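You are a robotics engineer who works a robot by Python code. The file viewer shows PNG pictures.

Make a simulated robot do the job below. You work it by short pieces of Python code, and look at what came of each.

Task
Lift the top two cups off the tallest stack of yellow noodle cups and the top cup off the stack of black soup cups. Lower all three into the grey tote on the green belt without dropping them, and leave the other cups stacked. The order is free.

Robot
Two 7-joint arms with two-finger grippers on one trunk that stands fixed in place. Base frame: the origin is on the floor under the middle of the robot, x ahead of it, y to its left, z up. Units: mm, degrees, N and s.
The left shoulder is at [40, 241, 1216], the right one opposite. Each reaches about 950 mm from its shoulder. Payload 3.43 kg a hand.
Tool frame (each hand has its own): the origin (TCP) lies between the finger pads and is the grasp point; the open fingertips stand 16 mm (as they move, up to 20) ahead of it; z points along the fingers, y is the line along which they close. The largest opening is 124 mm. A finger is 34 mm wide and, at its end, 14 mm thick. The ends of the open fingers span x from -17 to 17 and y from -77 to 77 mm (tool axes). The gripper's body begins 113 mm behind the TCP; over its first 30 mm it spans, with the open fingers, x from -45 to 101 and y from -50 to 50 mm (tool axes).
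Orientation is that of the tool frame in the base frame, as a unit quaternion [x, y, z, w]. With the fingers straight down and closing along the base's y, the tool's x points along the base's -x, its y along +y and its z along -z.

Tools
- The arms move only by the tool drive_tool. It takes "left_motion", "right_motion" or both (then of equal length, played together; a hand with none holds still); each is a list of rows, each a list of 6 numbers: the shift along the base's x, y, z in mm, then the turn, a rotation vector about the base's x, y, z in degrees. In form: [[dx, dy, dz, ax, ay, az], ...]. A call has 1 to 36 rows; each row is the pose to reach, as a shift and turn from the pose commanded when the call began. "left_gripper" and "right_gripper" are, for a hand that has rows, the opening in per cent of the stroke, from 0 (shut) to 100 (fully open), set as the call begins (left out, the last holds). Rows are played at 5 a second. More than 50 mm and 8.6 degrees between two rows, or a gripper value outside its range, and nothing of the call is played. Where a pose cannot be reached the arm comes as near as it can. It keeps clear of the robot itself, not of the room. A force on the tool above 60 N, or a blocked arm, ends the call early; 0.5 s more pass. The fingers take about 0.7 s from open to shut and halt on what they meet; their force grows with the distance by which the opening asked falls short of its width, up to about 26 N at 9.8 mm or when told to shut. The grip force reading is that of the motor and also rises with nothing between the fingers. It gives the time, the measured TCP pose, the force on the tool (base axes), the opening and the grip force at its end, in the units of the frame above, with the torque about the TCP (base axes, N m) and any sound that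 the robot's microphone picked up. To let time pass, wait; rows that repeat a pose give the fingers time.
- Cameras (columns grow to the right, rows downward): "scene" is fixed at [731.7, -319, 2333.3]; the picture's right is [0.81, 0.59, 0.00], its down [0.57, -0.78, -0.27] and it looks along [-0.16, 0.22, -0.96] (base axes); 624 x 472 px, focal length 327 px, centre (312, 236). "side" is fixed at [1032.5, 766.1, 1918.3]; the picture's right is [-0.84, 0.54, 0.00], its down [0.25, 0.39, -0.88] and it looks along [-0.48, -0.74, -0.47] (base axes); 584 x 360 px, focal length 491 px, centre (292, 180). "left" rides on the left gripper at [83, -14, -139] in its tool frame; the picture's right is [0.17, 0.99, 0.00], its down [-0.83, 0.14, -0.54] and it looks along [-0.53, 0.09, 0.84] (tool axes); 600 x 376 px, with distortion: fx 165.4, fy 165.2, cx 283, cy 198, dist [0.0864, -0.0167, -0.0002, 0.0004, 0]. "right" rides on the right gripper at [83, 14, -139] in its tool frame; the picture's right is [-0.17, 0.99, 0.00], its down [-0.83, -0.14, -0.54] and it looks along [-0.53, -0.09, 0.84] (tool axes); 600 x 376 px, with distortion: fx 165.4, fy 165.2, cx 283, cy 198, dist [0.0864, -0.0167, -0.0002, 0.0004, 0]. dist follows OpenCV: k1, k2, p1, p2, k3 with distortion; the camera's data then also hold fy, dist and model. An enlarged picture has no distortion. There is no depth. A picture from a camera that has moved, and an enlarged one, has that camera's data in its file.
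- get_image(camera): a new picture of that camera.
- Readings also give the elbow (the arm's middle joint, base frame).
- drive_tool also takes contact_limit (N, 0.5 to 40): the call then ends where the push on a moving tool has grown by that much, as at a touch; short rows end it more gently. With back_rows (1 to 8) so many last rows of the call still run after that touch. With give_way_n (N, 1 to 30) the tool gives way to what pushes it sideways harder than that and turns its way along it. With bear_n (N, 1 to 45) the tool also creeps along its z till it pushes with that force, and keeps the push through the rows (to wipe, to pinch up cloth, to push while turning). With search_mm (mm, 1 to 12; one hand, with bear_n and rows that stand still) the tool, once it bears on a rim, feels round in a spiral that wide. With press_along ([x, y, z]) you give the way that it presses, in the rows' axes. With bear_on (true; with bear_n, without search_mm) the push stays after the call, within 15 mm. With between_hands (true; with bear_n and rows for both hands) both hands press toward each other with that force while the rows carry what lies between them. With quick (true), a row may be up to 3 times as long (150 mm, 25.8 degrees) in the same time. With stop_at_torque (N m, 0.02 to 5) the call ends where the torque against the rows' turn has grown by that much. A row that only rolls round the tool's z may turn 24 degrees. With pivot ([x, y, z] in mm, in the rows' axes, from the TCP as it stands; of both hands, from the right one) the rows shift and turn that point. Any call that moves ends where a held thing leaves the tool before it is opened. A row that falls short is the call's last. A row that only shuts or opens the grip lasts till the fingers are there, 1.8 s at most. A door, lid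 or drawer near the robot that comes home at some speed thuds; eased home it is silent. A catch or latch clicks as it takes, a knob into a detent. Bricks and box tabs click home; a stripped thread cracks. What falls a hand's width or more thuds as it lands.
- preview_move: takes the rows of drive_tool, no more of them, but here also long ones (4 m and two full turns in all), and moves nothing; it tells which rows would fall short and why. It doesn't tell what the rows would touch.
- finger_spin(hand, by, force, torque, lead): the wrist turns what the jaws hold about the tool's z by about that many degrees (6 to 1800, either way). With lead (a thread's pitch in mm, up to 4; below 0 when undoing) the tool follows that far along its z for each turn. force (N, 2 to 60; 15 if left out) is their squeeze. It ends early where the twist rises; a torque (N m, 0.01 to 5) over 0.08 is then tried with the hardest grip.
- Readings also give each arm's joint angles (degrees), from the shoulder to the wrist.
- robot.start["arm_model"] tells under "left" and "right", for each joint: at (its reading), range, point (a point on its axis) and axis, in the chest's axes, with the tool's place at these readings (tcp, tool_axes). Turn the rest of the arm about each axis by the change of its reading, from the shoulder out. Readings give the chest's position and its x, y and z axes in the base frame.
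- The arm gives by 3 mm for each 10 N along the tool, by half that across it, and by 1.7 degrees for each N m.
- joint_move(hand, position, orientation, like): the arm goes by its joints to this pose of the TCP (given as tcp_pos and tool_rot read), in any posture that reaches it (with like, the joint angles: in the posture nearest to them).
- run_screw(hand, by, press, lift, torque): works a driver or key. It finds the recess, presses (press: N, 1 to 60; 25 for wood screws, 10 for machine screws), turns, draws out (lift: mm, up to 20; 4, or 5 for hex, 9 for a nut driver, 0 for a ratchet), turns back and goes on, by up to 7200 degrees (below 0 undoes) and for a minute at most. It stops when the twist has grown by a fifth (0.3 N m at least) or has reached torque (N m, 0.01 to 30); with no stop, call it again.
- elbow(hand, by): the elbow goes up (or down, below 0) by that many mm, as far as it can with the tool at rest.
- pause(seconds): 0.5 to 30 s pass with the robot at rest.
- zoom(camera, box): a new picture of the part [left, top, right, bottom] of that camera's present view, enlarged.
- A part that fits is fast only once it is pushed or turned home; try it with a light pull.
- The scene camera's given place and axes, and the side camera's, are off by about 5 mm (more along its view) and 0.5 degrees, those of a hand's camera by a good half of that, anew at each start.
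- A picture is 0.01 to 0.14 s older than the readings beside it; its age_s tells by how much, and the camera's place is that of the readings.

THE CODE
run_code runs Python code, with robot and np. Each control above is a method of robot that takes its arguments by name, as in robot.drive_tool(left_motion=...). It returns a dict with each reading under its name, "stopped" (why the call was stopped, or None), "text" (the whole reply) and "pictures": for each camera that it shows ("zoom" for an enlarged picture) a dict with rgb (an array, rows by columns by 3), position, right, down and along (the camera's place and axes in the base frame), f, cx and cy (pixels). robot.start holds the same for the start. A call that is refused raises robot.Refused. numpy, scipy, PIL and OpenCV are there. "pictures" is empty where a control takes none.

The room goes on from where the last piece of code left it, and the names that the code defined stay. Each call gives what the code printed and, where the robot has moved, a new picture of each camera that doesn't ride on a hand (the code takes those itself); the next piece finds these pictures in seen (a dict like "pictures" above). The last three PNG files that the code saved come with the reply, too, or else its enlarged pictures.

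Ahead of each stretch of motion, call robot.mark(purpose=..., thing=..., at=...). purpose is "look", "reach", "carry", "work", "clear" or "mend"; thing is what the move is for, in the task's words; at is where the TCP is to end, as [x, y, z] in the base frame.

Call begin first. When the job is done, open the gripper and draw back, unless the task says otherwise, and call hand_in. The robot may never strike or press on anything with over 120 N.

Request:
begin()

```text
The code runs in /workdir/runs/start0.
time: 0.0
left_tcp_pos: [62.0, 253.6, 287.3]
left_tool_rot: [0.161, 0.985, 0.011, 0.061]
left_force: [0.7, 0.6, -0.2]
left_ft_torque: [-0.01, 0.02, 0.0]
left_width: 124.2
left_grasp_force: 0.1
left_joint angles: [-17.2, 4.6, -11.5, 35.5, 0.0, -12.6, 0.0]
left_elbow: [-41.4, 261.9, 858.7]
right_tcp_pos: [314.2, -171.7, 1310.7]
right_tool_rot: [0.001, 1.0, 0.002, 0.0]
right_force: [-0.4, 0.1, 0.3]
right_ft_torque: [-0.01, 0.01, -0.03]
right_width: 124.2
right_grasp_force: 0.0
right_joint angles: [133.8, 43.1, -81.0, 112.3, -98.5, 142.3, -154.8]
right_elbow: [245.3, -468.8, 1421.8]
chest position: [-0.1, 0.1, 1214.7]
chest axes: [[1.0, 0.0, 0.0], [0.0, 1.0, 0.0], [0.0, 0.0, 1.0]]
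at 0 s; pictures: scene, side
```

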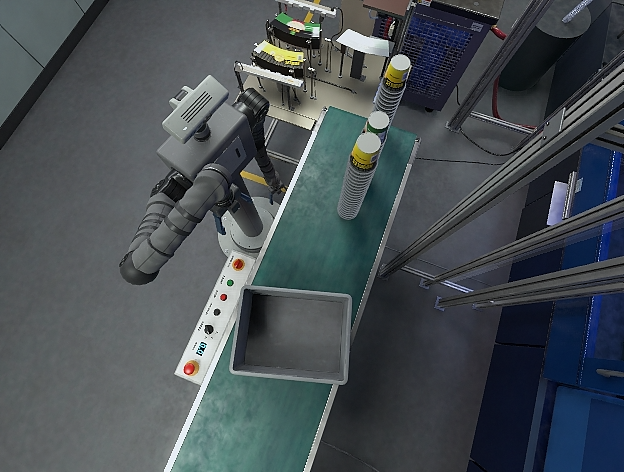

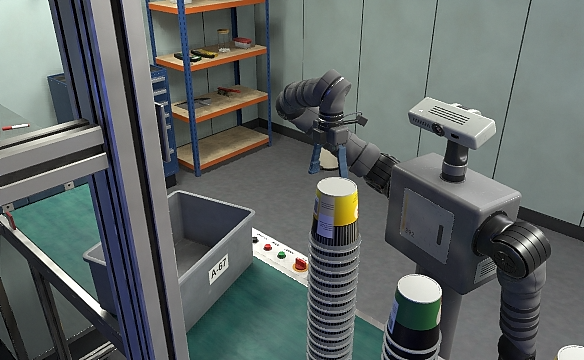

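```python
print(robot.start.keys())
print(robot.start['arm_model'])
from PIL import Image
def save(p,name):
    Image.fromarray(p['rgb'].astype(np.uint8)).save(name)
z1=robot.zoom(camera='scene',box=[310,40,450,230])
z2=robot.zoom(camera='side',box=[280,160,584,360])
z3=robot.zoom(camera='scene',box=[200,260,380,400])
for z in (z1,z2,z3):
    p=z['pictures']['zoom']; print({k:v for k,v in p.items() if k!='rgb'},p['rgb'].shape)
```

```text
dict_keys(['stopped', 'text', 'time', 'left_tcp_pos', 'left_tool_rot', 'left_force', 'left_ft_torque', 'left_width', 'left_grasp_force', 'left_joint angles', 'left_elbow', 'right_tcp_pos', 'right_tool_rot', 'right_force', 'right_ft_torque', 'right_width', 'right_grasp_force', 'right_joint angles', 'right_elbow', 'chest position', 'chest axes', 'pictures', 'arm_model'])
{'left': {'at': [-17.19, 4.58, -11.46, 35.52, 0.0, -12.61, 0.0], 'range': [[-66.0, 170.0], [-23.0, 147.0], [-147.0, 147.0], [2.0, 144.0], [-164.0, 164.0], [-164.0, 164.0], [-172.0, 172.0]], 'point': [[40.0, 168.3, 0.0], [40.0, 241.2, 0.0], [7.6, 250.0, -104.6], [-38.8, 264.3, -358.3], [-35.7, 265.4, -469.2], [32.5, 254.1, -684.6], [39.3, 254.1, -739.2]], 'axis': [[0.0, -1.0, 0.0], [0.9553, 0.0, -0.2955], [0.2946, -0.0798, 0.9523], [-0.2129, -0.9769, -0.016], [-0.3016, 0.0501, 0.9521], [-0.3353, -0.8209, 0.4623], [-0.1227, -0.0002, 0.9924]], 'slides': [False, False, False, False, False, False, False], 'tcp': [62.6, 254.2, -927.8], 'tool_axes': [[-0.9407, 0.3187, -0.1162], [0.3163, 0.9478, 0.0393], [0.1227, 0.0002, -0.9924]]}, 'right': {'at': [133.77, 43.07, -80.96, 112.27, -98.51, 142.26, -154.76], 'range': [[-66.0, 170.0], [-23.0, 147.0], [-147.0, 147.0], [2.0, 144.0], [-164.0, 164.0], [-164.0, 164.0], [-172.0, 172.0]], 'point': [[40.0, -168.4, 0.0], [40.0, -241.3, 0.0],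 [98.0, -316.3, 55.5], [245.0, -468.8, 203.2], [280.8, -381.4, 261.4], [314.8, -171.8, 339.5], [314.7, -171.7, 284.5]], 'axis': [[0.0, -1.0, 0.0], [0.6917, 0.0, -0.7222], [0.5275, -0.6829, 0.5053], [-0.7606, -0.1147, 0.639], [0.1503, 0.9264, 0.3452], [-0.3683, 0.7852, -0.4979], [-0.0004, 0.0027, -1.0]], 'slides': [False, False, False, False, False, False, False], 'tcp': [314.7, -171.1, 94.5], 'tool_axes': [[-1.0, 0.0016, 0.0004], [0.0016, 1.0, 0.0027], [-0.0004, 0.0027, -1.0]]}}
{'position': array([ 731.7, -319. , 2333.3]), 'right': array([0.8096, 0.5869, 0.    ]), 'down': array([ 0.5652, -0.7796, -0.2697]), 'along': array([-0.1583,  0.2183, -0.963 ]), 'f': 812.8, 'cx': 143.1, 'cy': 486.9, 'age_s': 0.016} (472, 624, 3)
{'position': array([1032.5,  766.1, 1918.3]), 'right': array([-0.8411,  0.5408,  0.    ]), 'down': array([ 0.252 ,  0.392 , -0.8848]), 'along': array([-0.4785, -0.7442, -0.466 ]), 'f': 883.1, 'cx': 58.4, 'cy': 36.0, 'age_s': 0.017} (360, 584, 3)
{'position': array([ 731.7, -319. , 2333.3]), 'right': array([0.8096, 0.5869, 0.    ]), 'down': array([ 0.5652, -0.7796, -0.2697]), 'along': array([-0.1583,  0.2183, -0.963 ]), 'f': 1103.0, 'cx': 386.2, 'cy': -80.9, 'age_s': 0.016} (472, 624, 3)
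at 0 s; pictures: 002_zoom.png, 003_zoom.png, 004_zoom.png
```

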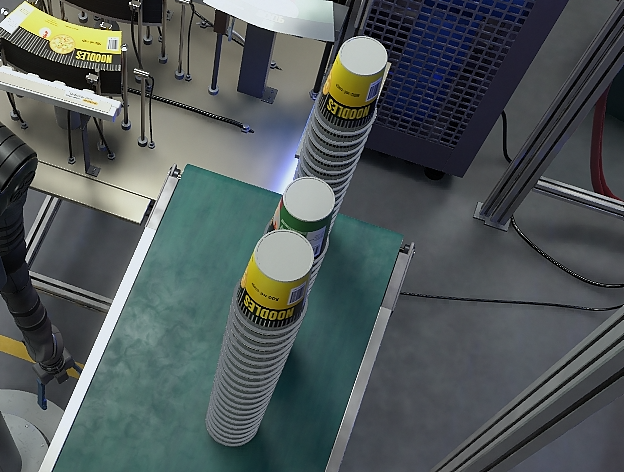

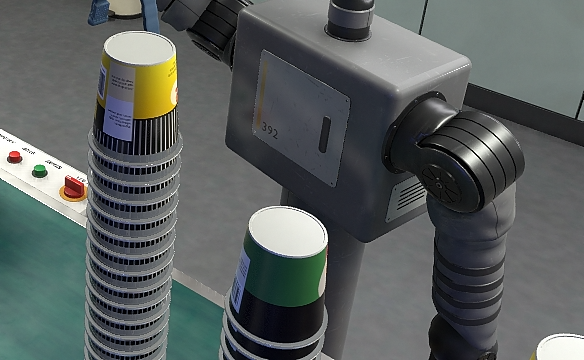

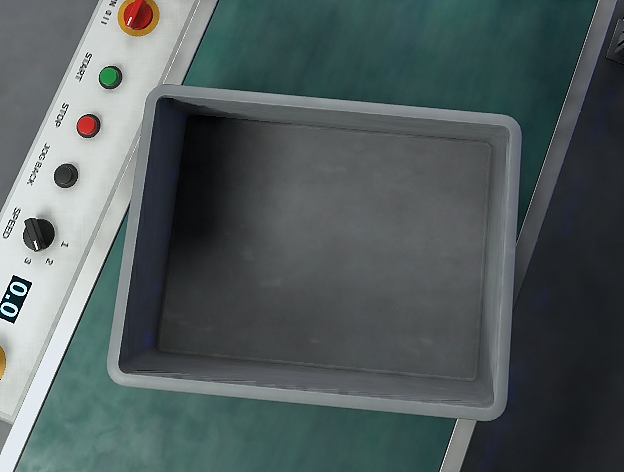

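```python
Z={}
def zm(cam,box,name):
    p=robot.zoom(camera=cam,box=box)['pictures']['zoom']; Z[name]=p; return p
def ray(p,u,v):
    d=np.array(p['along'])+ (u-p['cx'])/p['f']*np.array(p['right'])+(v-p['cy'])/p['f']*np.array(p['down'])
    return np.array(p['position'],float), d/np.linalg.norm(d)
def tri(*rs):
    A=np.zeros((3,3));b=np.zeros(3)
    for o,d in rs:
        M=np.eye(3)-np.outer(d,d);A+=M;b+=M@o
    x=np.linalg.solve(A,b)
    return x,[np.linalg.norm(np.cross(x-o,d)) for o,d in rs]
def atz(p,u,v,z):
    o,d=ray(p,u,v);return o+d*(z-o[2])/d[2]
def proj(p,X):
    X=np.array(X,float)-np.array(p['position'])
    z=X@np.array(p['along'])
    return np.stack([p['cx']+p['f']*(X@np.array(p['right']))/z,p['cy']+p['f']*(X@np.array(p['down']))/z],-1)
a=zm('scene',[330,102,410,182],'sA');save(a,'sA.png')
b=zm('side',[285,165,385,265],'dA');save(b,'dA.png')
c=zm('side',[370,262,470,360],'dB');save(c,'dB.png')
for p in (a,b,c): print({k:v for k,v in p.items() if k in('f','cx','cy')},p['rgb'].shape)
```

```text
{'f': 1930.3, 'cx': -30.2, 'cy': 790.6} (472, 624, 3)
{'f': 1766.2, 'cx': 137.2, 'cy': 54.0} (360, 584, 3)
{'f': 1802.3, 'cx': -178.2, 'cy': -301.2} (360, 584, 3)
at 0 s; pictures: sA.png, dA.png, dB.png
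```

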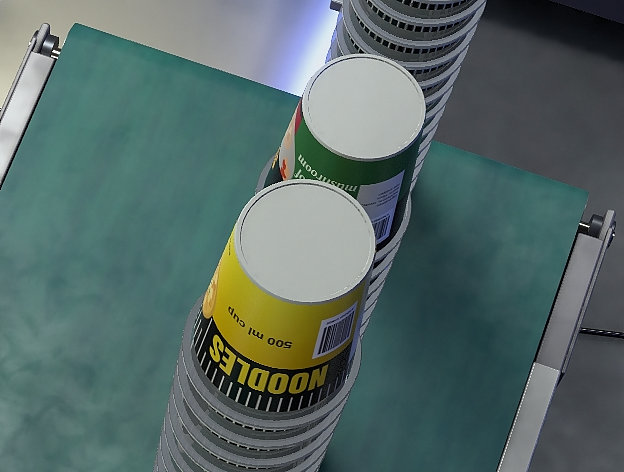

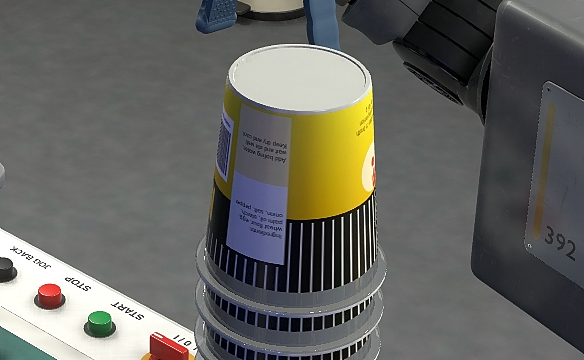

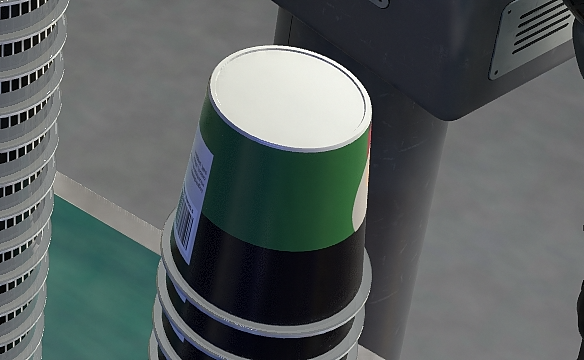

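```python
A,e=tri(ray(Z['sA'],305,241),ray(Z['dA'],301,79));print(A,e)
B,e=tri(ray(Z['sA'],364,107),ray(Z['dB'],290,98));print(B,e)
a=zm('scene',[360,45,440,125],'sC');save(a,'sC.png')
b=zm('side',[524,320,584,360],'dC');save(b,'dC.png')
c=zm('scene',[310,160,390,240],'sAb');save(c,'sAb.png')
for p in (a,b,c): print({k:v for k,v in p.items() if k in('f','cx','cy')},p['rgb'].shape)
```

```text
[ 565.54022595  183.35272624 1513.1502675 ] [np.float64(0.9211300221617734), np.float64(0.9211300221617573)]
[ 519.99033179  351.60803081 1387.52315816] [np.float64(1.286525359393285), np.float64(1.286525359393051)]
{'f': 1930.3, 'cx': -207.2, 'cy': 1126.9} (472, 624, 3)
{'f': 4415.6, 'cx': -2044.0, 'cy': -1260.0} (360, 584, 3)
{'f': 1930.3, 'cx': 87.8, 'cy': 448.4} (472, 624, 3)
at 0 s; pictures: sC.png, dC.png, sAb.png
```

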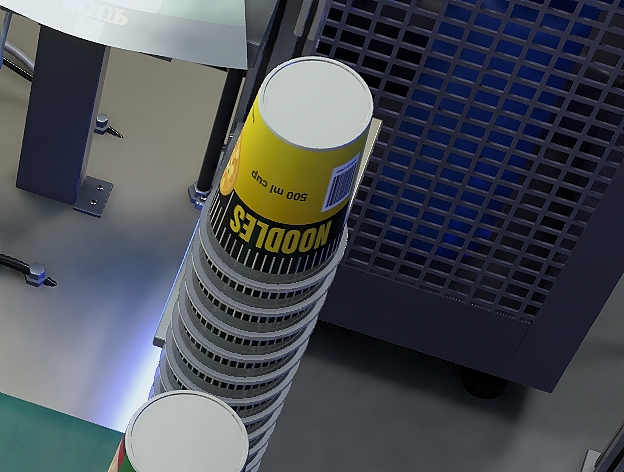

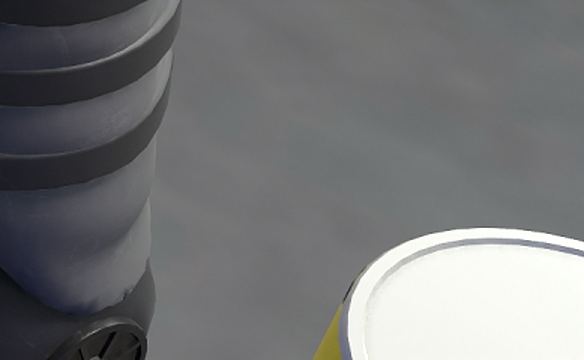

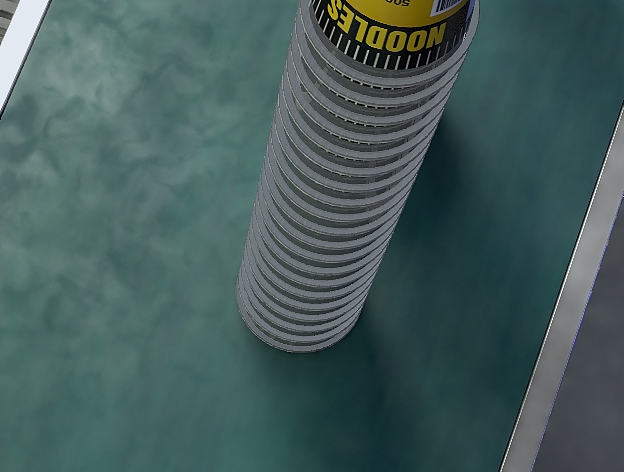

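```python
from scipy.optimize import least_squares
def circ(c,r,n=200):
    t=np.linspace(0,2*np.pi,n);return np.array(c)+r*np.stack([np.cos(t),np.sin(t),0*t],1)
def fitc(obs,x0,fix={}):
    idx=[i for i in range(4) if i not in fix]
    def full(x):
        v=np.zeros(4);v[idx]=x
        for k in fix:v[k]=fix[k]
        return v
    def res(x):
        v=full(x);out=[]
        for p,pts in obs:
            for u,w in pts:
                q=atz(p,u,w,v[2]);out.append(np.hypot(q[0]-v[0],q[1]-v[1])-v[3])
        return out
    s=least_squares(res,np.array(x0,float)[idx]);return full(s.x).round(1),np.round(s.fun,1)
print('A top',fitc([(Z['sA'],[(234,236),(302,180),(375,245),(309,303)]),(Z['dA'],[(229,75),(296,44),(372,84),(305,113)])],[565,183,1513,34]))
print('B top',fitc([(Z['sA'],[(302,105),(362,54),(425,109),(366,159)]),(Z['dB'],[(209,83),(270,45),(372,112),(310,152)])],[520,351,1387,34]))
print('C top',fitc([(Z['sC'],[(258,101),(314,57),(373,105),(316,149)]),(Z['dC'],[(341,330),(360,276),(420,237),(490,227),(580,242)])],[520,600,1387,34]))
print('A rim',fitc([(Z['sA'],[(182,345),(362,365),(268,424)]),(Z['dA'],[(196,255),(387,268),(295,315)])],[565,183,1413,44]))
print('A rim2',fitc([(Z['dA'],[(195,294),(384,306),(295,355)])],[565,183,1413,44],{0:565.5,1:183.4}))
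print('B rim',fitc([(Z['dB'],[(161,243),(371,275),(285,336)])],[520,351,1300,44],{0:520,1:351.6}))
print('A bottom',fitc([(Z['sAb'],[(236,297),(255,338),(297,353),(340,340),(362,310)])],[565,183,900,47],{0:565.5,1:183.4}))
print('A bottom',fitc([(Z['sAb'],[(236,297),(255,338),(297,353),(340,340),(362,310)])],[565,183,900,47],{3:47.5}))
a=zm('side',[70,170,270,340],'dT');save(a,'dT.png')
a=zm('scene',[215,270,365,395],'sT');save(a,'sT.png')
```

```text
A top (array([ 565.5,  182.5, 1514. ,   33.9]), array([-0.7, -1.5,  0.3,  0.1, -0.7,  0.9,  1.2,  0.4]))
B top (array([ 519.7,  351. , 1388.2,   35. ]), array([-0.9, -1.9,  0.2,  0.1, -0.8,  1.3,  1.4,  0.5]))
C top (array([ 456.6,  585.9, 1396.5,   33.3]), array([-0.3, -2.1,  1.8,  2.1, -2.4, -2. , -0.5,  1.2,  2.3]))
A rim (array([ 565.6,  184.4, 1411.1,   48.1]), array([ 0.4,  0. , -0.5,  0.3, -0.3,  0.2]))
A rim2 (array([ 565.5,  183.4, 1386.4,   48.3]), array([-0.2,  0.2, -0. ]))
B rim (array([ 520. ,  351.6, 1293.6,   48.1]), array([-0.9,  0.7,  0.2]))
A bottom (array([565.5, 183.4, 963. ,  47.7]), array([ 1. ,  1.7, -1. , -1.6, -0.2]))
A bottom (array([567. , 174.4, 988.7,  47.5]), array([-0.6,  1.1, -0.5, -0.6,  0.5]))
at 0 s; pictures: dT.png, sT.png
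```

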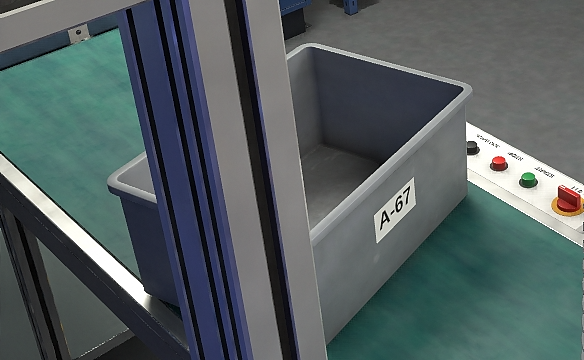

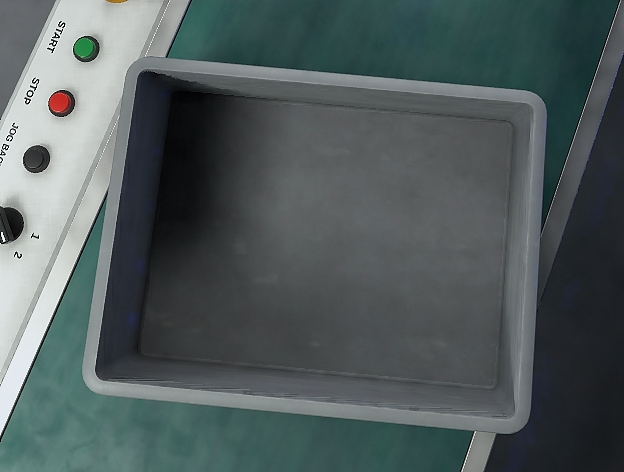

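```python
sT,dT=Z['sT'],Z['dT']
for s,d in (((136,61),(472,88)),((88,389),(303,44)),((524,428),(107,183))):
    print(tri(ray(sT,*s),ray(dT,*d)))
for z in (1120,1140,1160):
    print(z,[atz(sT,*s,z).round() for s in ((136,61),(88,389),(524,428),(543,96))])
print('floor corner',tri(ray(sT,139,355),ray(dT,322,144)))
for z in (960,980):
    print(z,[atz(sT,*s,z).round() for s in ((173,92),(139,355),(496,388),(513,122))])
print('outer bottom', [atz(dT,466,196,z).round() for z in (940,960,980)])
a=zm('scene',[330,0,624,360],'sF');save(a,'sF.png')
a=zm('scene',[100,60,300,300],'sR');save(a,'sR.png')
a=zm('side',[260,60,420,200],'dR');save(a,'dR.png')
```

```text
(array([ 447.77605645, -347.63209522, 1151.84441372]), [np.float64(0.10197545868124913), np.float64(0.10197545868135204)])
(array([ 599.23698266, -598.77349989, 1151.52253629]), [np.float64(2.549958526768107), np.float64(2.5499585267680547)])
(array([ 929.62676459, -397.27283067, 1149.53131939]), [np.float64(0.6549088282743767), np.float64(0.6549088282746208)])
1120 [array([ 440., -348., 1120.]), array([ 593., -606., 1120.]), array([ 934., -399., 1120.]), array([ 781., -143., 1120.])]
1140 [array([ 445., -348., 1140.]), array([ 595., -601., 1140.]), array([ 931., -398., 1140.]), array([ 780., -146., 1140.])]
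1160 [array([ 450., -347., 1160.]), array([ 598., -596., 1160.]), array([ 927., -396., 1160.]), array([ 780., -149., 1160.])]
floor corner (array([ 597.46482952, -583.58129159,  975.56487103]), [np.float64(0.8827462497552708), np.float64(0.8827462497550699)])
960 [array([ 456., -355.,  960.]), array([ 597., -587.,  960.]), array([ 916., -395.,  960.]), array([ 777., -162.,  960.])]
980 [array([ 460., -354.,  980.]), array([ 599., -583.,  980.]), array([ 913., -394.,  980.]), array([ 776., -164.,  980.])]
outer bottom [array([ 447., -383.,  940.]), array([ 459., -359.,  960.]), array([ 471., -336.,  980.])]
at 0 s; pictures: sF.png, sR.png, dR.png
```

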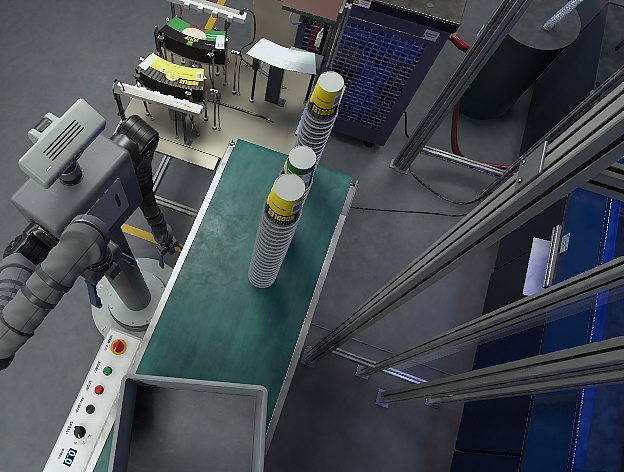

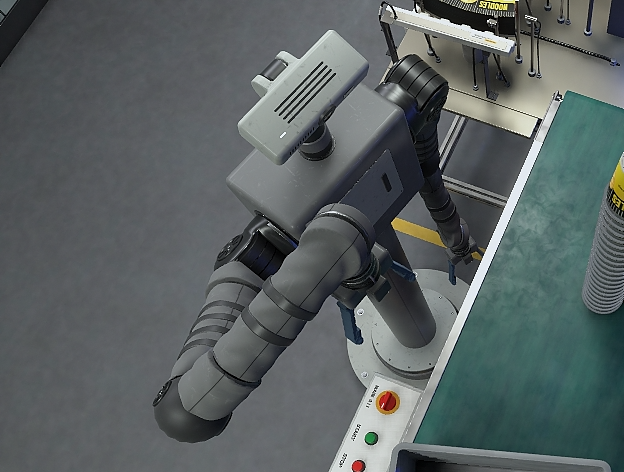

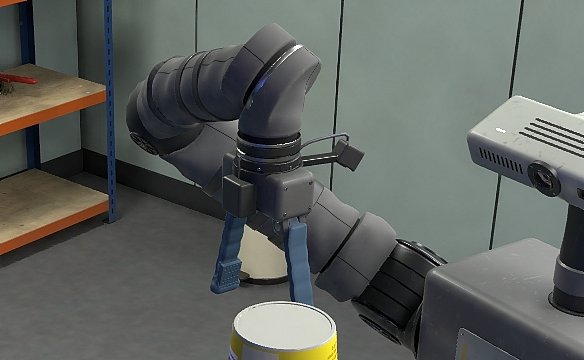

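```python
from scipy.spatial.transform import Rotation as R, Slerp
am=robot.start['arm_model']['right']
chest=np.array(robot.start['chest position'])
AX=np.array(am['axis']);PT=np.array(am['point']);Q0=np.array(am['at']);RNG=np.array(am['range'])
def fk(q):
    Rm=np.eye(3);t=np.zeros(3);pts=[]
    for i in range(7):
        pts.append(Rm@PT[i]+t+chest)
        Ri=R.from_rotvec(AX[i]/np.linalg.norm(AX[i])*np.radians(q[i]-Q0[i])).as_matrix()
        t=t+Rm@(PT[i]-Ri@PT[i]);Rm=Rm@Ri
    return Rm@np.array(am['tcp'])+t+chest, Rm@np.array(am['tool_axes']).T, np.array(pts)
for e in (2,10,20,30,40,60):
    q=Q0.copy();q[3]=e;p,M,pts=fk(q);print(e,np.linalg.norm(pts[5]-pts[1]),np.linalg.norm(p-pts[5]))
def ori(yaw,pitch):
    y,t=np.radians([yaw,pitch])
    z=np.array([np.cos(t)*np.cos(y),np.cos(t)*np.sin(y),-np.sin(t)]);x=np.array([np.sin(t)*np.cos(y),np.sin(t)*np.sin(y),np.cos(t)])
    return R.from_matrix(np.stack([x,np.cross(z,x),z],1))
SH=np.array([40,-241.2,1214.7])
def wd(p,yaw,pitch): return np.linalg.norm(np.array(p)-245*ori(yaw,pitch).as_matrix()[:,2]-SH)
for pitch in (25,30,33,35,38,40,45):
    print(pitch,[round(wd(p,y,pitch)) for p,y in (((565,183,1585),39),((565,183,1560),39),((520,351,1455),51),((520,351,1455),42),((520,351,1455),35))])
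import inspect
print([m for m in dir(robot) if not m.startswith('_')])
```

```text
2 699.858198686199 245.00102040603832
10 701.6727326710837 245.00102040603838
20 699.1450982405084 245.00102040603818
30 691.3087787982216 245.00102040603832
40 678.2238363607652 245.00102040603832
60 636.7490021742398 245.0010204060383
25 [655, 638, 640, 644, 651]
30 [676, 658, 659, 662, 668]
33 [689, 671, 671, 673, 680]
35 [697, 679, 679, 681, 687]
38 [710, 692, 691, 693, 699]
40 [718, 700, 699, 701, 707]
45 [740, 722, 720, 722, 727]
['Refused', 'start']
at 0 s; pictures: none, as the robot has not moved
```

```python
r=robot.get_image(camera='right');p=r['pictures']['right'];save(p,'h0.png');print({k:v for k,v in p.items() if k!='rgb'})
a=zm('side',[295,120,375,185],'dF');save(a,'dF.png')
a=zm('scene',[200,180,270,245],'sFi');save(a,'sFi.png')
P0=np.array(robot.start['right_tcp_pos']);R0=R.from_quat(robot.start['right_tool_rot'])
for n in ('dF','sFi'):
    for y in (-77,-62,62,77):
        print(n,y,[proj(Z[n],P0+R0.apply([x,y,16])).round() for x in (-17,17)])
```

```text
{'position': array([ 230.5, -156.6, 1450.9]), 'right': array([0.1685, 0.9857, 0.0022]), 'down': array([ 0.8297, -0.1431,  0.5394]), 'along': array([ 0.5321, -0.0891, -0.842 ]), 'f': 165.4, 'cx': 283.0, 'cy': 198.0, 'fy': 165.2, 'dist': array([ 0.0864, -0.0167, -0.0002,  0.0004,  0.    ]), 'model': 'radial', 'age_s': 0.02}
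dF -77 [array([135., 288.]), array([190., 272.])]
dF -62 [array([152., 299.]), array([207., 283.])]
dF 62 [array([301., 399.]), array([358., 381.])]
dF 77 [array([320., 412.]), array([378., 393.])]
sFi -77 [array([248., 404.]), array([191., 362.])]
sFi -62 [array([269., 379.]), array([212., 337.])]
sFi 62 [array([440., 172.]), array([383., 132.])]
sFi 77 [array([460., 148.]), array([404., 108.])]
at 0 s; pictures: h0.png, dF.png, sFi.png
```

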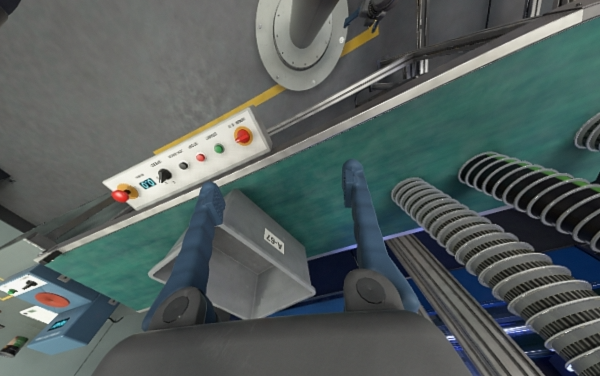

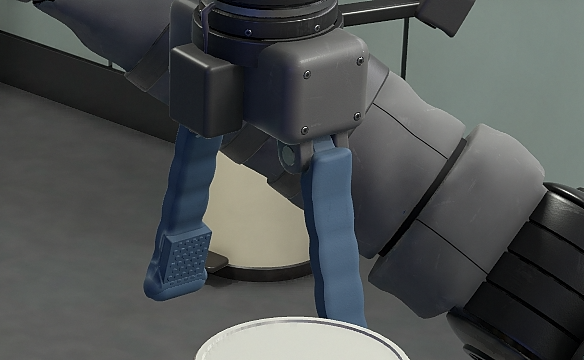

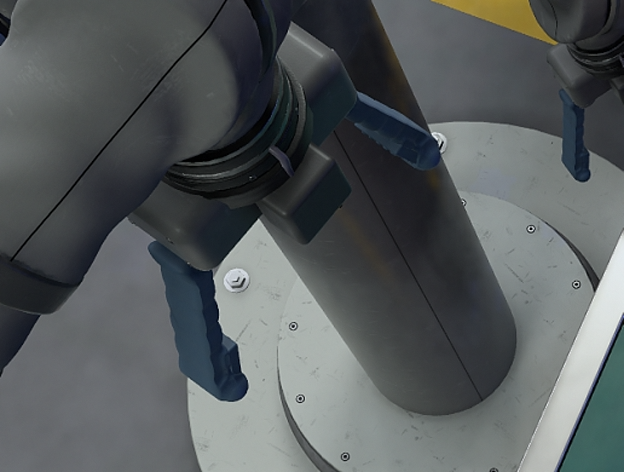

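```python
print('box',tri(ray(Z['dF'],207,138),ray(Z['sFi'],349,200)),tri(ray(Z['dF'],205,68),ray(Z['sFi'],349,190)),tri(ray(Z['dF'],170,50),ray(Z['sFi'],295,240)))
cmdP=P0.copy();cmdR=R0
def rows_from(Ps,Rs,p0=None,r0=None):
    p0=cmdP if p0 is None else p0; r0=cmdR if r0 is None else r0
    return [list(map(float,np.r_[p-p0,(r*r0.inv()).as_rotvec(degrees=True)])) for p,r in zip(Ps,Rs)]
def bez(cp,u):
    cp=[np.array(c,float) for c in cp]
    while len(cp)>1: cp=[a*(1-u)+b*u for a,b in zip(cp[:-1],cp[1:])]
    return cp[0]
def sample(fP,fR,vmax=42,wmax=7.5,ramp=3.5):
    us=np.linspace(0,1,601);P=np.array([fP(u) for u in us]);Rs=[fR(u) for u in us]
    dl=np.linalg.norm(np.diff(P,axis=0),axis=1)/vmax
    da=np.array([np.degrees((b*a.inv()).magnitude()) for a,b in zip(Rs[:-1],Rs[1:])])/wmax
    s=np.r_[0,np.cumsum(np.maximum(dl,da)+1e-9)];S=s[-1]
    n=int(np.ceil(S+ramp)) if S>ramp else max(2,int(np.ceil(2*np.sqrt(S*ramp))))
    k=np.arange(n)+0.5;v=np.minimum(1,np.minimum(k,n-k)/ramp);c=np.cumsum(v)/v.sum()*S
    uu=np.clip(np.interp(c,s,us),0,1)
    return [fP(u) for u in uu],[fR(u) for u in uu]
def sm(u): u=min(max(u,0),1);return u*u*(3-2*u)
gA=np.array([565.5,183,1490.]);oA=ori(39,42)
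preA=gA-85*oA.as_matrix()[:,2]
sl=Slerp([0,1],R.concatenate([cmdR,oA]))
Ps,Rs=sample(lambda u:bez([cmdP,cmdP+[40,40,130],preA+[-85,-75,10],preA],u),lambda u:sl(min(1,u/0.95)))
print(len(Ps),preA)
r=robot.preview_move(right_motion=rows_from(Ps,Rs));print(r)
def lift_path(g,yaw,p0,p1,H=92,d=24,pitchgap=24.7,Ls=(3,9,17,27,39,52,66,80,92)):
    out=[]
    for L in Ls:
        t=(p0-p1)*max(0,(L-20))/(H-20)
        Rn=ori(yaw,p0-t);dR=Rn*ori(yaw,p0).inv()
        # pivot: on the cup axis in the middle of the overlap
        depth=min(104,(pitchgap+L+104)/2)
        pv=np.array([0,0,d-depth])
        out.append((g+[0,0,L]+pv-dR.apply(pv),Rn))
    return [o[0] for o in out],[o[1] for o in out]
LP,LR=lift_path(gA,39,42,33)
print([round(np.linalg.norm(p-245*r.as_matrix()[:,2]-SH)) for p,r in zip(LP,LR)])
r=robot.preview_move(right_motion=rows_from(Ps[1::2]+[preA,gA]+LP,Rs[1::2]+[oA,oA]+LR));print(r['text'])
```

```text
box (array([ 352.31672717, -164.22824028, 1412.81387585]), [np.float64(1.8463607235831552), np.float64(1.8463607235831119)]) (array([ 359.23998879, -164.57692883, 1446.93007179]), [np.float64(6.272436746929669), np.float64(6.272436746929424)]) (array([ 356.34951054, -194.05359656, 1445.82985204]), [np.float64(4.763213233057329), np.float64(4.763213233057427)])
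24 [ 516.40978001  143.24752367 1546.87610154]
{'stopped': None, 'text': 'every row is in reach', 'every row is in reach': '', 'pictures': {}}
[662, 667, 672, 674, 675, 676, 676, 677, 677]
every row is in reach
at 0 s; pictures: scene, side
```

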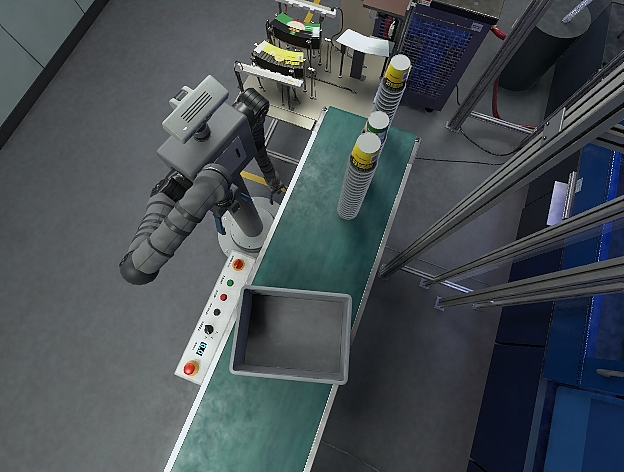

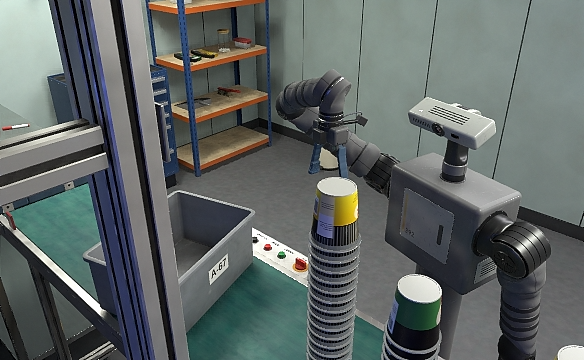

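```python
def show(r):
    print({k:r[k] for k in r if k.startswith('right') or k in('stopped','time')})
    extra=[l for l in r['text'].split('\n') if not l.startswith(('left_','right_','chest','time'))]
    if extra: print(extra)
def drive(Ps,Rs,**kw):
    global cmdP,cmdR,last
    r=robot.drive_tool(right_motion=rows_from(Ps,Rs),**kw);last=r
    if r['stopped'] is None: cmdP=np.array(Ps[-1],float);cmdR=Rs[-1]
    else: cmdP=np.array(r['right_tcp_pos']);cmdR=R.from_quat(r['right_tool_rot'])
    show(r)
    print('err',(np.array(r['right_tcp_pos'])-Ps[-1]).round(1),(R.from_quat(r['right_tool_rot'])*Rs[-1].inv()).as_rotvec(degrees=True).round(1))
    return r
robot.mark(purpose='reach',thing='top cup of the tallest stack of yellow noodle cups',at=gA.tolist())
r=drive(Ps,Rs,right_gripper=88)
print(r['pictures'].keys())
p=robot.get_image(camera='right')['pictures']['right'];save(p,'h1.png')
a=zm('right',[193,110,373,250],'hA');save(a,'hA.png')
a=zm('side',[270,110,430,270],'dA2');save(a,'dA2.png')
```

```text
{'stopped': None, 'time': 5.3, 'right_tcp_pos': [516.2, 144.7, 1545.0], 'right_tool_rot': [0.862, 0.305, 0.382, -0.137], 'right_force': [0.1, -0.7, 0.1], 'right_ft_torque': [-0.01, -0.02, 0.04], 'right_width': 108.7, 'right_grasp_force': 0.0, 'right_joint angles': [135.2, -1.7, -66.5, 52.3, -118.7, 107.2, -6.9], 'right_elbow': [289.9, -198.8, 1486.0], "right joints allow a turn about the tool's z of": [190.0, -160.0]}
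["right joints allow a turn about the tool's z of: [190.0, -160.0]"]
err [-0.2  1.5 -1.9] [0.1 0.2 0.1]
dict_keys([])
at 5 s; pictures: scene, side, h1.png, hA.png, dA2.png
```

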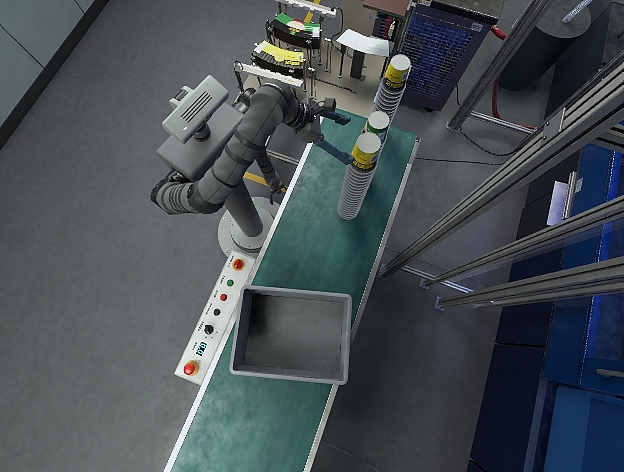

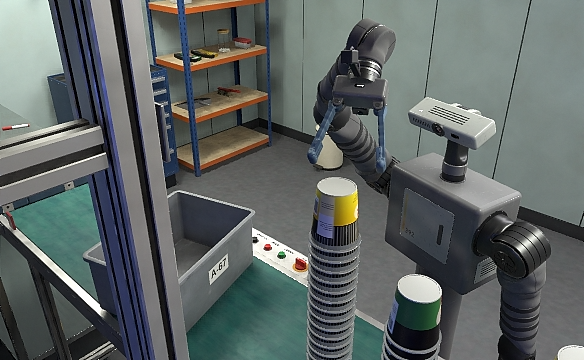

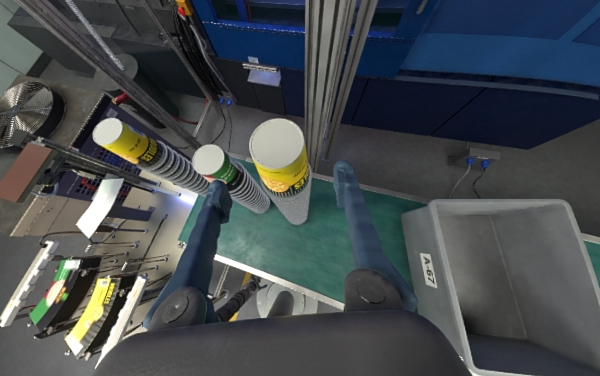

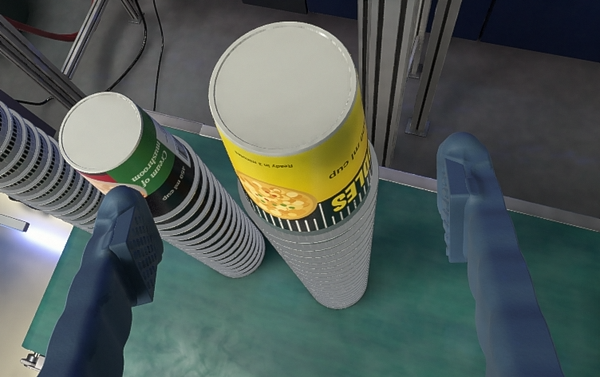

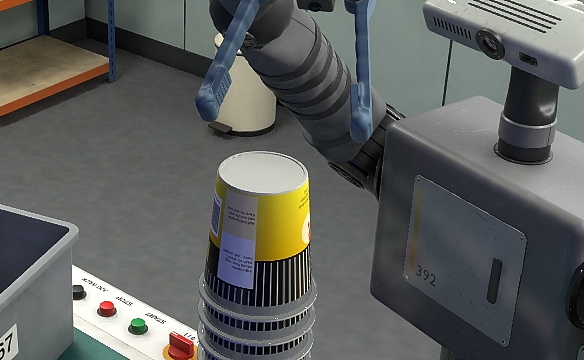

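```python
hA=Z['hA']
ptsA=[(209,95),(226,48),(288,21),(338,43),(356,85),(335,134),(277,155),(230,138)]
ptsB=[(59,135),(75,104),(108,91),(135,103),(143,126),(126,160),(92,173),(67,161)]
print(fitc([(hA,ptsA)],[565,183,1514,34],{2:1514}),fitc([(hA,ptsA)],[565,183,1514,34],{3:34}))
print(fitc([(hA,ptsB)],[520,351,1388,35],{2:1388}),fitc([(hA,ptsB)],[520,351,1388,35],{3:35}))
Pm=np.array(last['right_tcp_pos']);Rm=R.from_quat(last['right_tool_rot'])
from PIL import ImageDraw
def overlay(p,curves,name,s=2):
    im=Image.fromarray(p['rgb'].astype(np.uint8));im=im.resize((im.width*s,im.height*s),Image.LANCZOS);d=ImageDraw.Draw(im)
    for c in curves:
        d.line([tuple(x) for x in proj(p,c)*s],fill=(255,0,0),width=1)
    im.save(name)
def fingers(Pm,Rm,w):
    return [Pm+Rm.apply([[-17,s*w/2,17],[17,s*w/2,17],[17,s*w/2,-17],[-17,s*w/2,-17],[-17,s*w/2,17]]) for s in(-1,1)]
cs=[circ([565.5,183,1514],34),circ([565.5,183,1411],48),circ([519.7,351,1388],35),circ([519.7,351,1293],48),circ([565.5,183,968],48)]+fingers(Pm,Rm,108.7)
overlay(hA,cs,'o1.png');overlay(Z['dA2'],cs,'o2.png')
a=zm('scene',[295,90,395,180],'sA2');overlay(a,cs,'o3.png')
```

```text
(array([ 576.2,  199.2, 1514. ,   36. ]), array([-0.4,  0.8,  0.5, -1.1, -0.2,  1.2,  0. , -0.7])) (array([ 571.4,  194. , 1524.3,   34. ]), array([-0.4,  0.7,  0.5, -1.1, -0.2,  1.1, -0. , -0.6]))
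(array([ 528.4,  373.8, 1388. ,   36.9]), array([-0.2,  0.6,  0.1, -0.5, -0.1,  0.3,  0.3, -0.6])) (array([ 526.3,  359.8, 1404.3,   35. ]), array([-0.2,  0.5,  0.1, -0.5, -0.1,  0.3,  0.3, -0.5]))
at 5 s; pictures: o1.png, o2.png, o3.png
```

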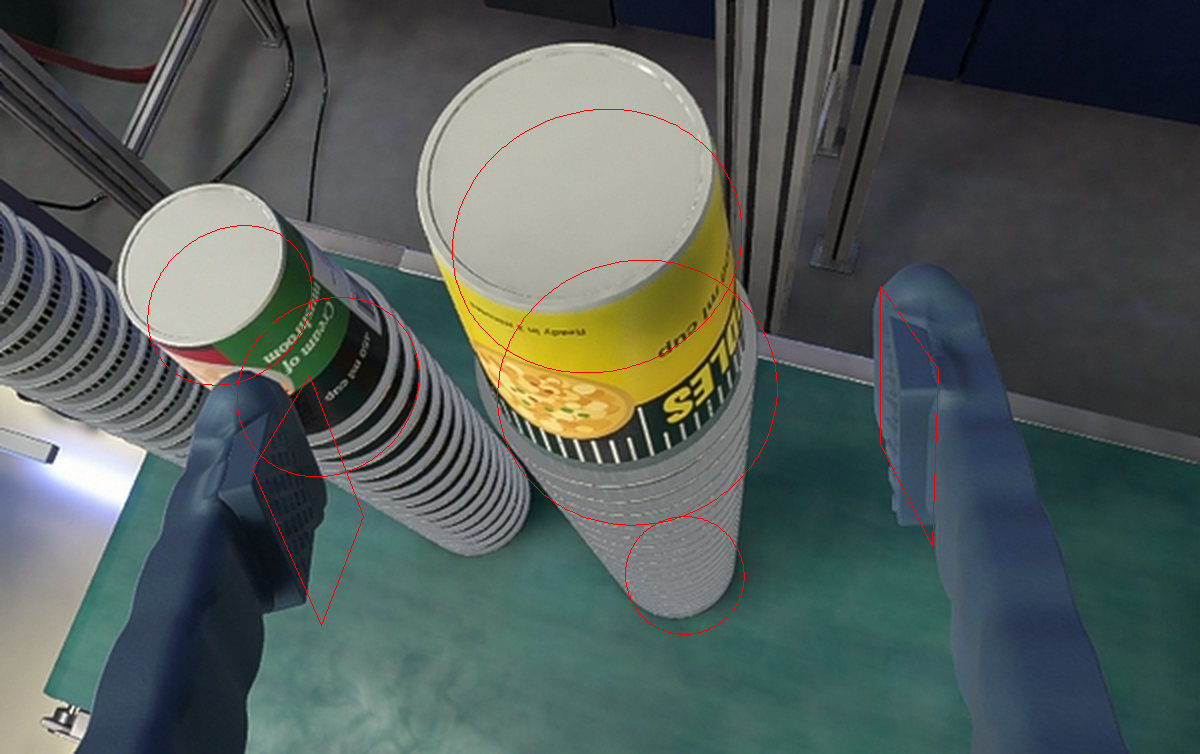

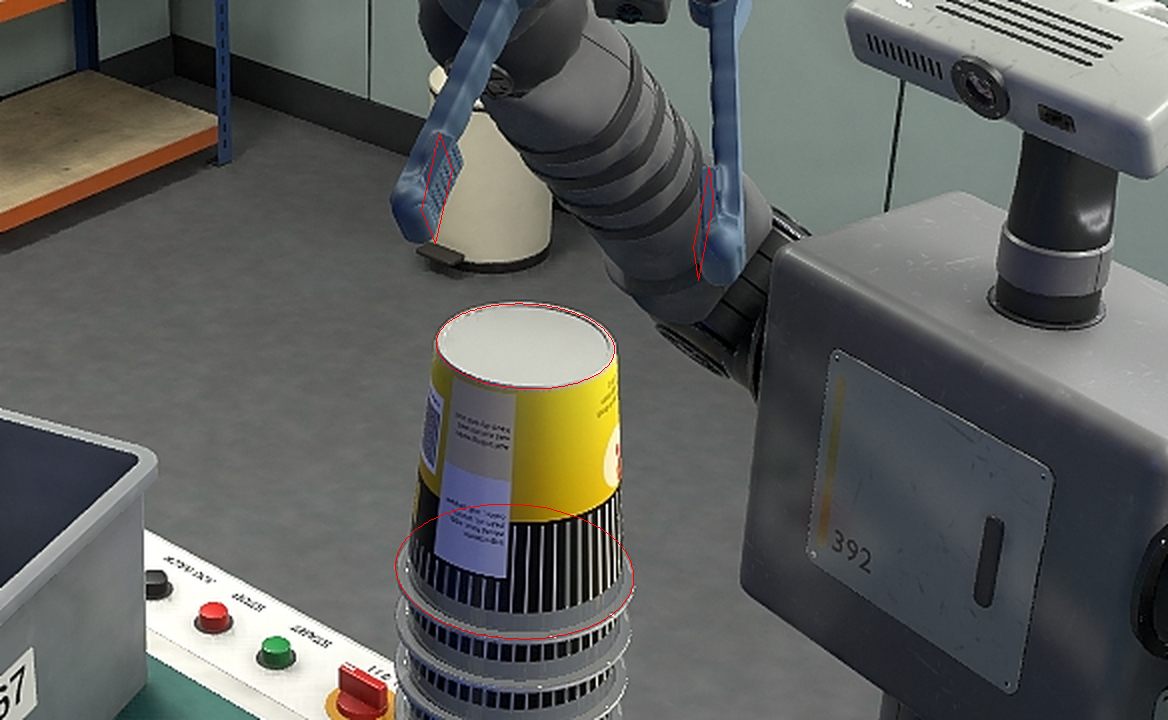

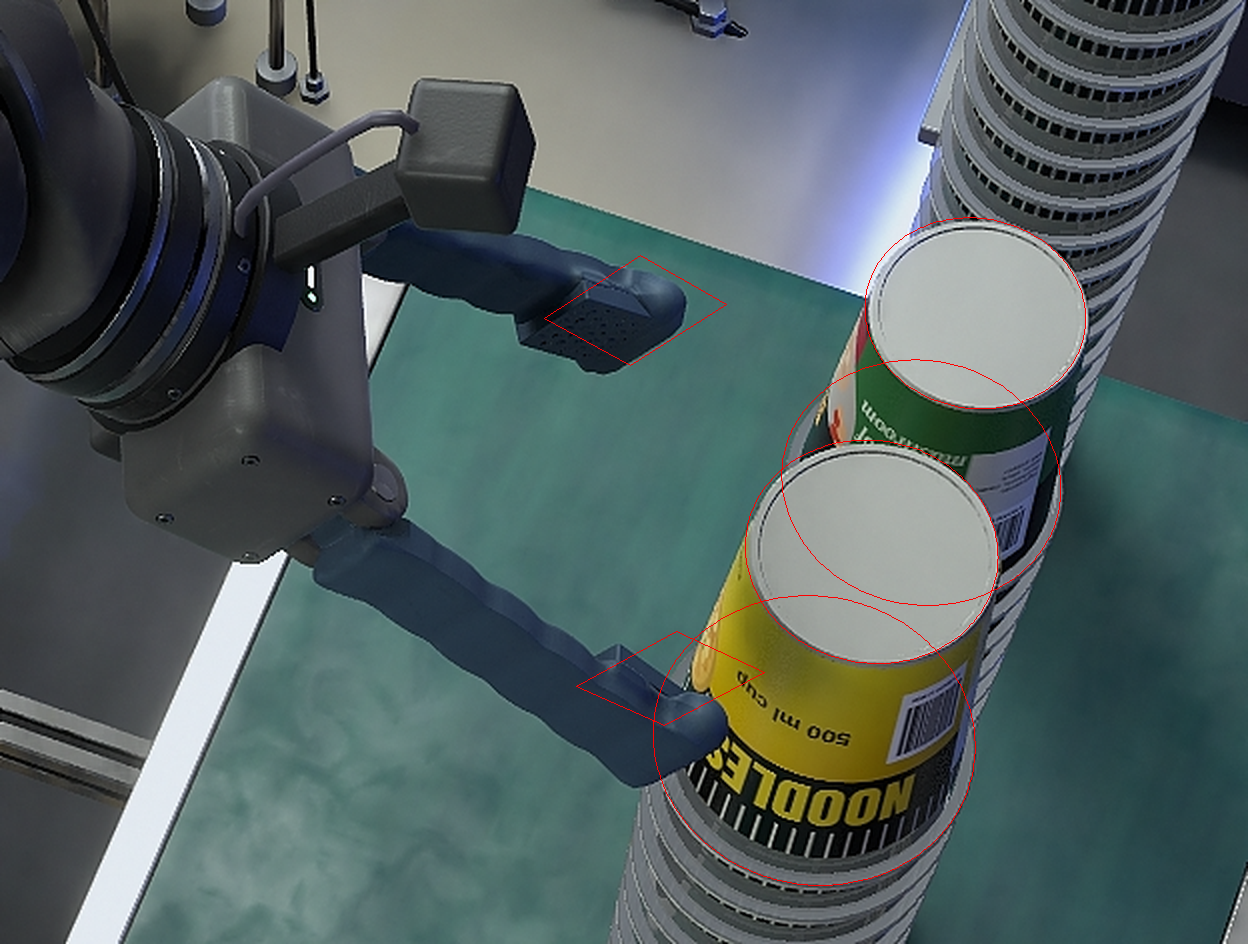

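```python
cmdP=np.array(last['right_tcp_pos'])
Atop=np.array([574.7,191.5,1521.])
gA=Atop+[2.3,1.9,-24];oA=ori(39,41)
LP,LR=lift_path(gA,39,41,30)
print([round(np.linalg.norm(p-245*r.as_matrix()[:,2]-SH)) for p,r in zip(LP,LR)])
def line(p1,r1,vmax=30,ramp=2.5,wmax=7):
    p0=cmdP.copy();sl=Slerp([0,1],R.concatenate([cmdR,r1]))
    return sample(lambda u:p0+(np.array(p1)-p0)*u,lambda u:sl(u),vmax=vmax,ramp=ramp,wmax=wmax)
Ps,Rs=line(gA,oA)
print(len(Ps),robot.preview_move(right_motion=rows_from(Ps+LP,Rs+LR))['text'])
robot.mark(purpose='reach',thing='top cup of the tallest stack of yellow noodle cups',at=gA.tolist())
r=drive(Ps,Rs)
Pm=np.array(last['right_tcp_pos']);Rm=R.from_quat(last['right_tool_rot'])
cs=[circ(Atop,34.5),circ(Atop-[0,0,103],48)]+fingers(Pm,Rm,108.7)
a=zm('right',[183,120,383,270],'hA3');overlay(a,cs,'o1.png')
a=zm('side',[280,150,400,270],'dA3');overlay(a,[],'o2.png')
a=zm('scene',[320,110,410,190],'sA3');overlay(a,[],'o3.png')
```

```text
[674, 678, 684, 685, 684, 683, 681, 679, 678]
6 every row is in reach
{'stopped': None, 'time': 7.1, 'right_tcp_pos': [578.1, 193.0, 1499.0], 'right_tool_rot': [0.857, 0.305, 0.39, -0.14], 'right_force': [0.0, -0.2, 0.3], 'right_ft_torque': [0.02, 0.03, 0.01], 'right_width': 108.7, 'right_grasp_force': 0.1, 'right_joint angles': [129.6, -9.1, -67.6, 43.5, -120.1, 98.0, -7.2], 'right_elbow': [307.1, -155.1, 1451.1], "right joints allow a turn about the tool's z of": [190.0, -160.0]}
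["right joints allow a turn about the tool's z of: [190.0, -160.0]"]
err [ 1.1 -0.4  2. ] [0.1 0.1 0.2]
at 7 s; pictures: scene, side, o1.png, o2.png, o3.png
```

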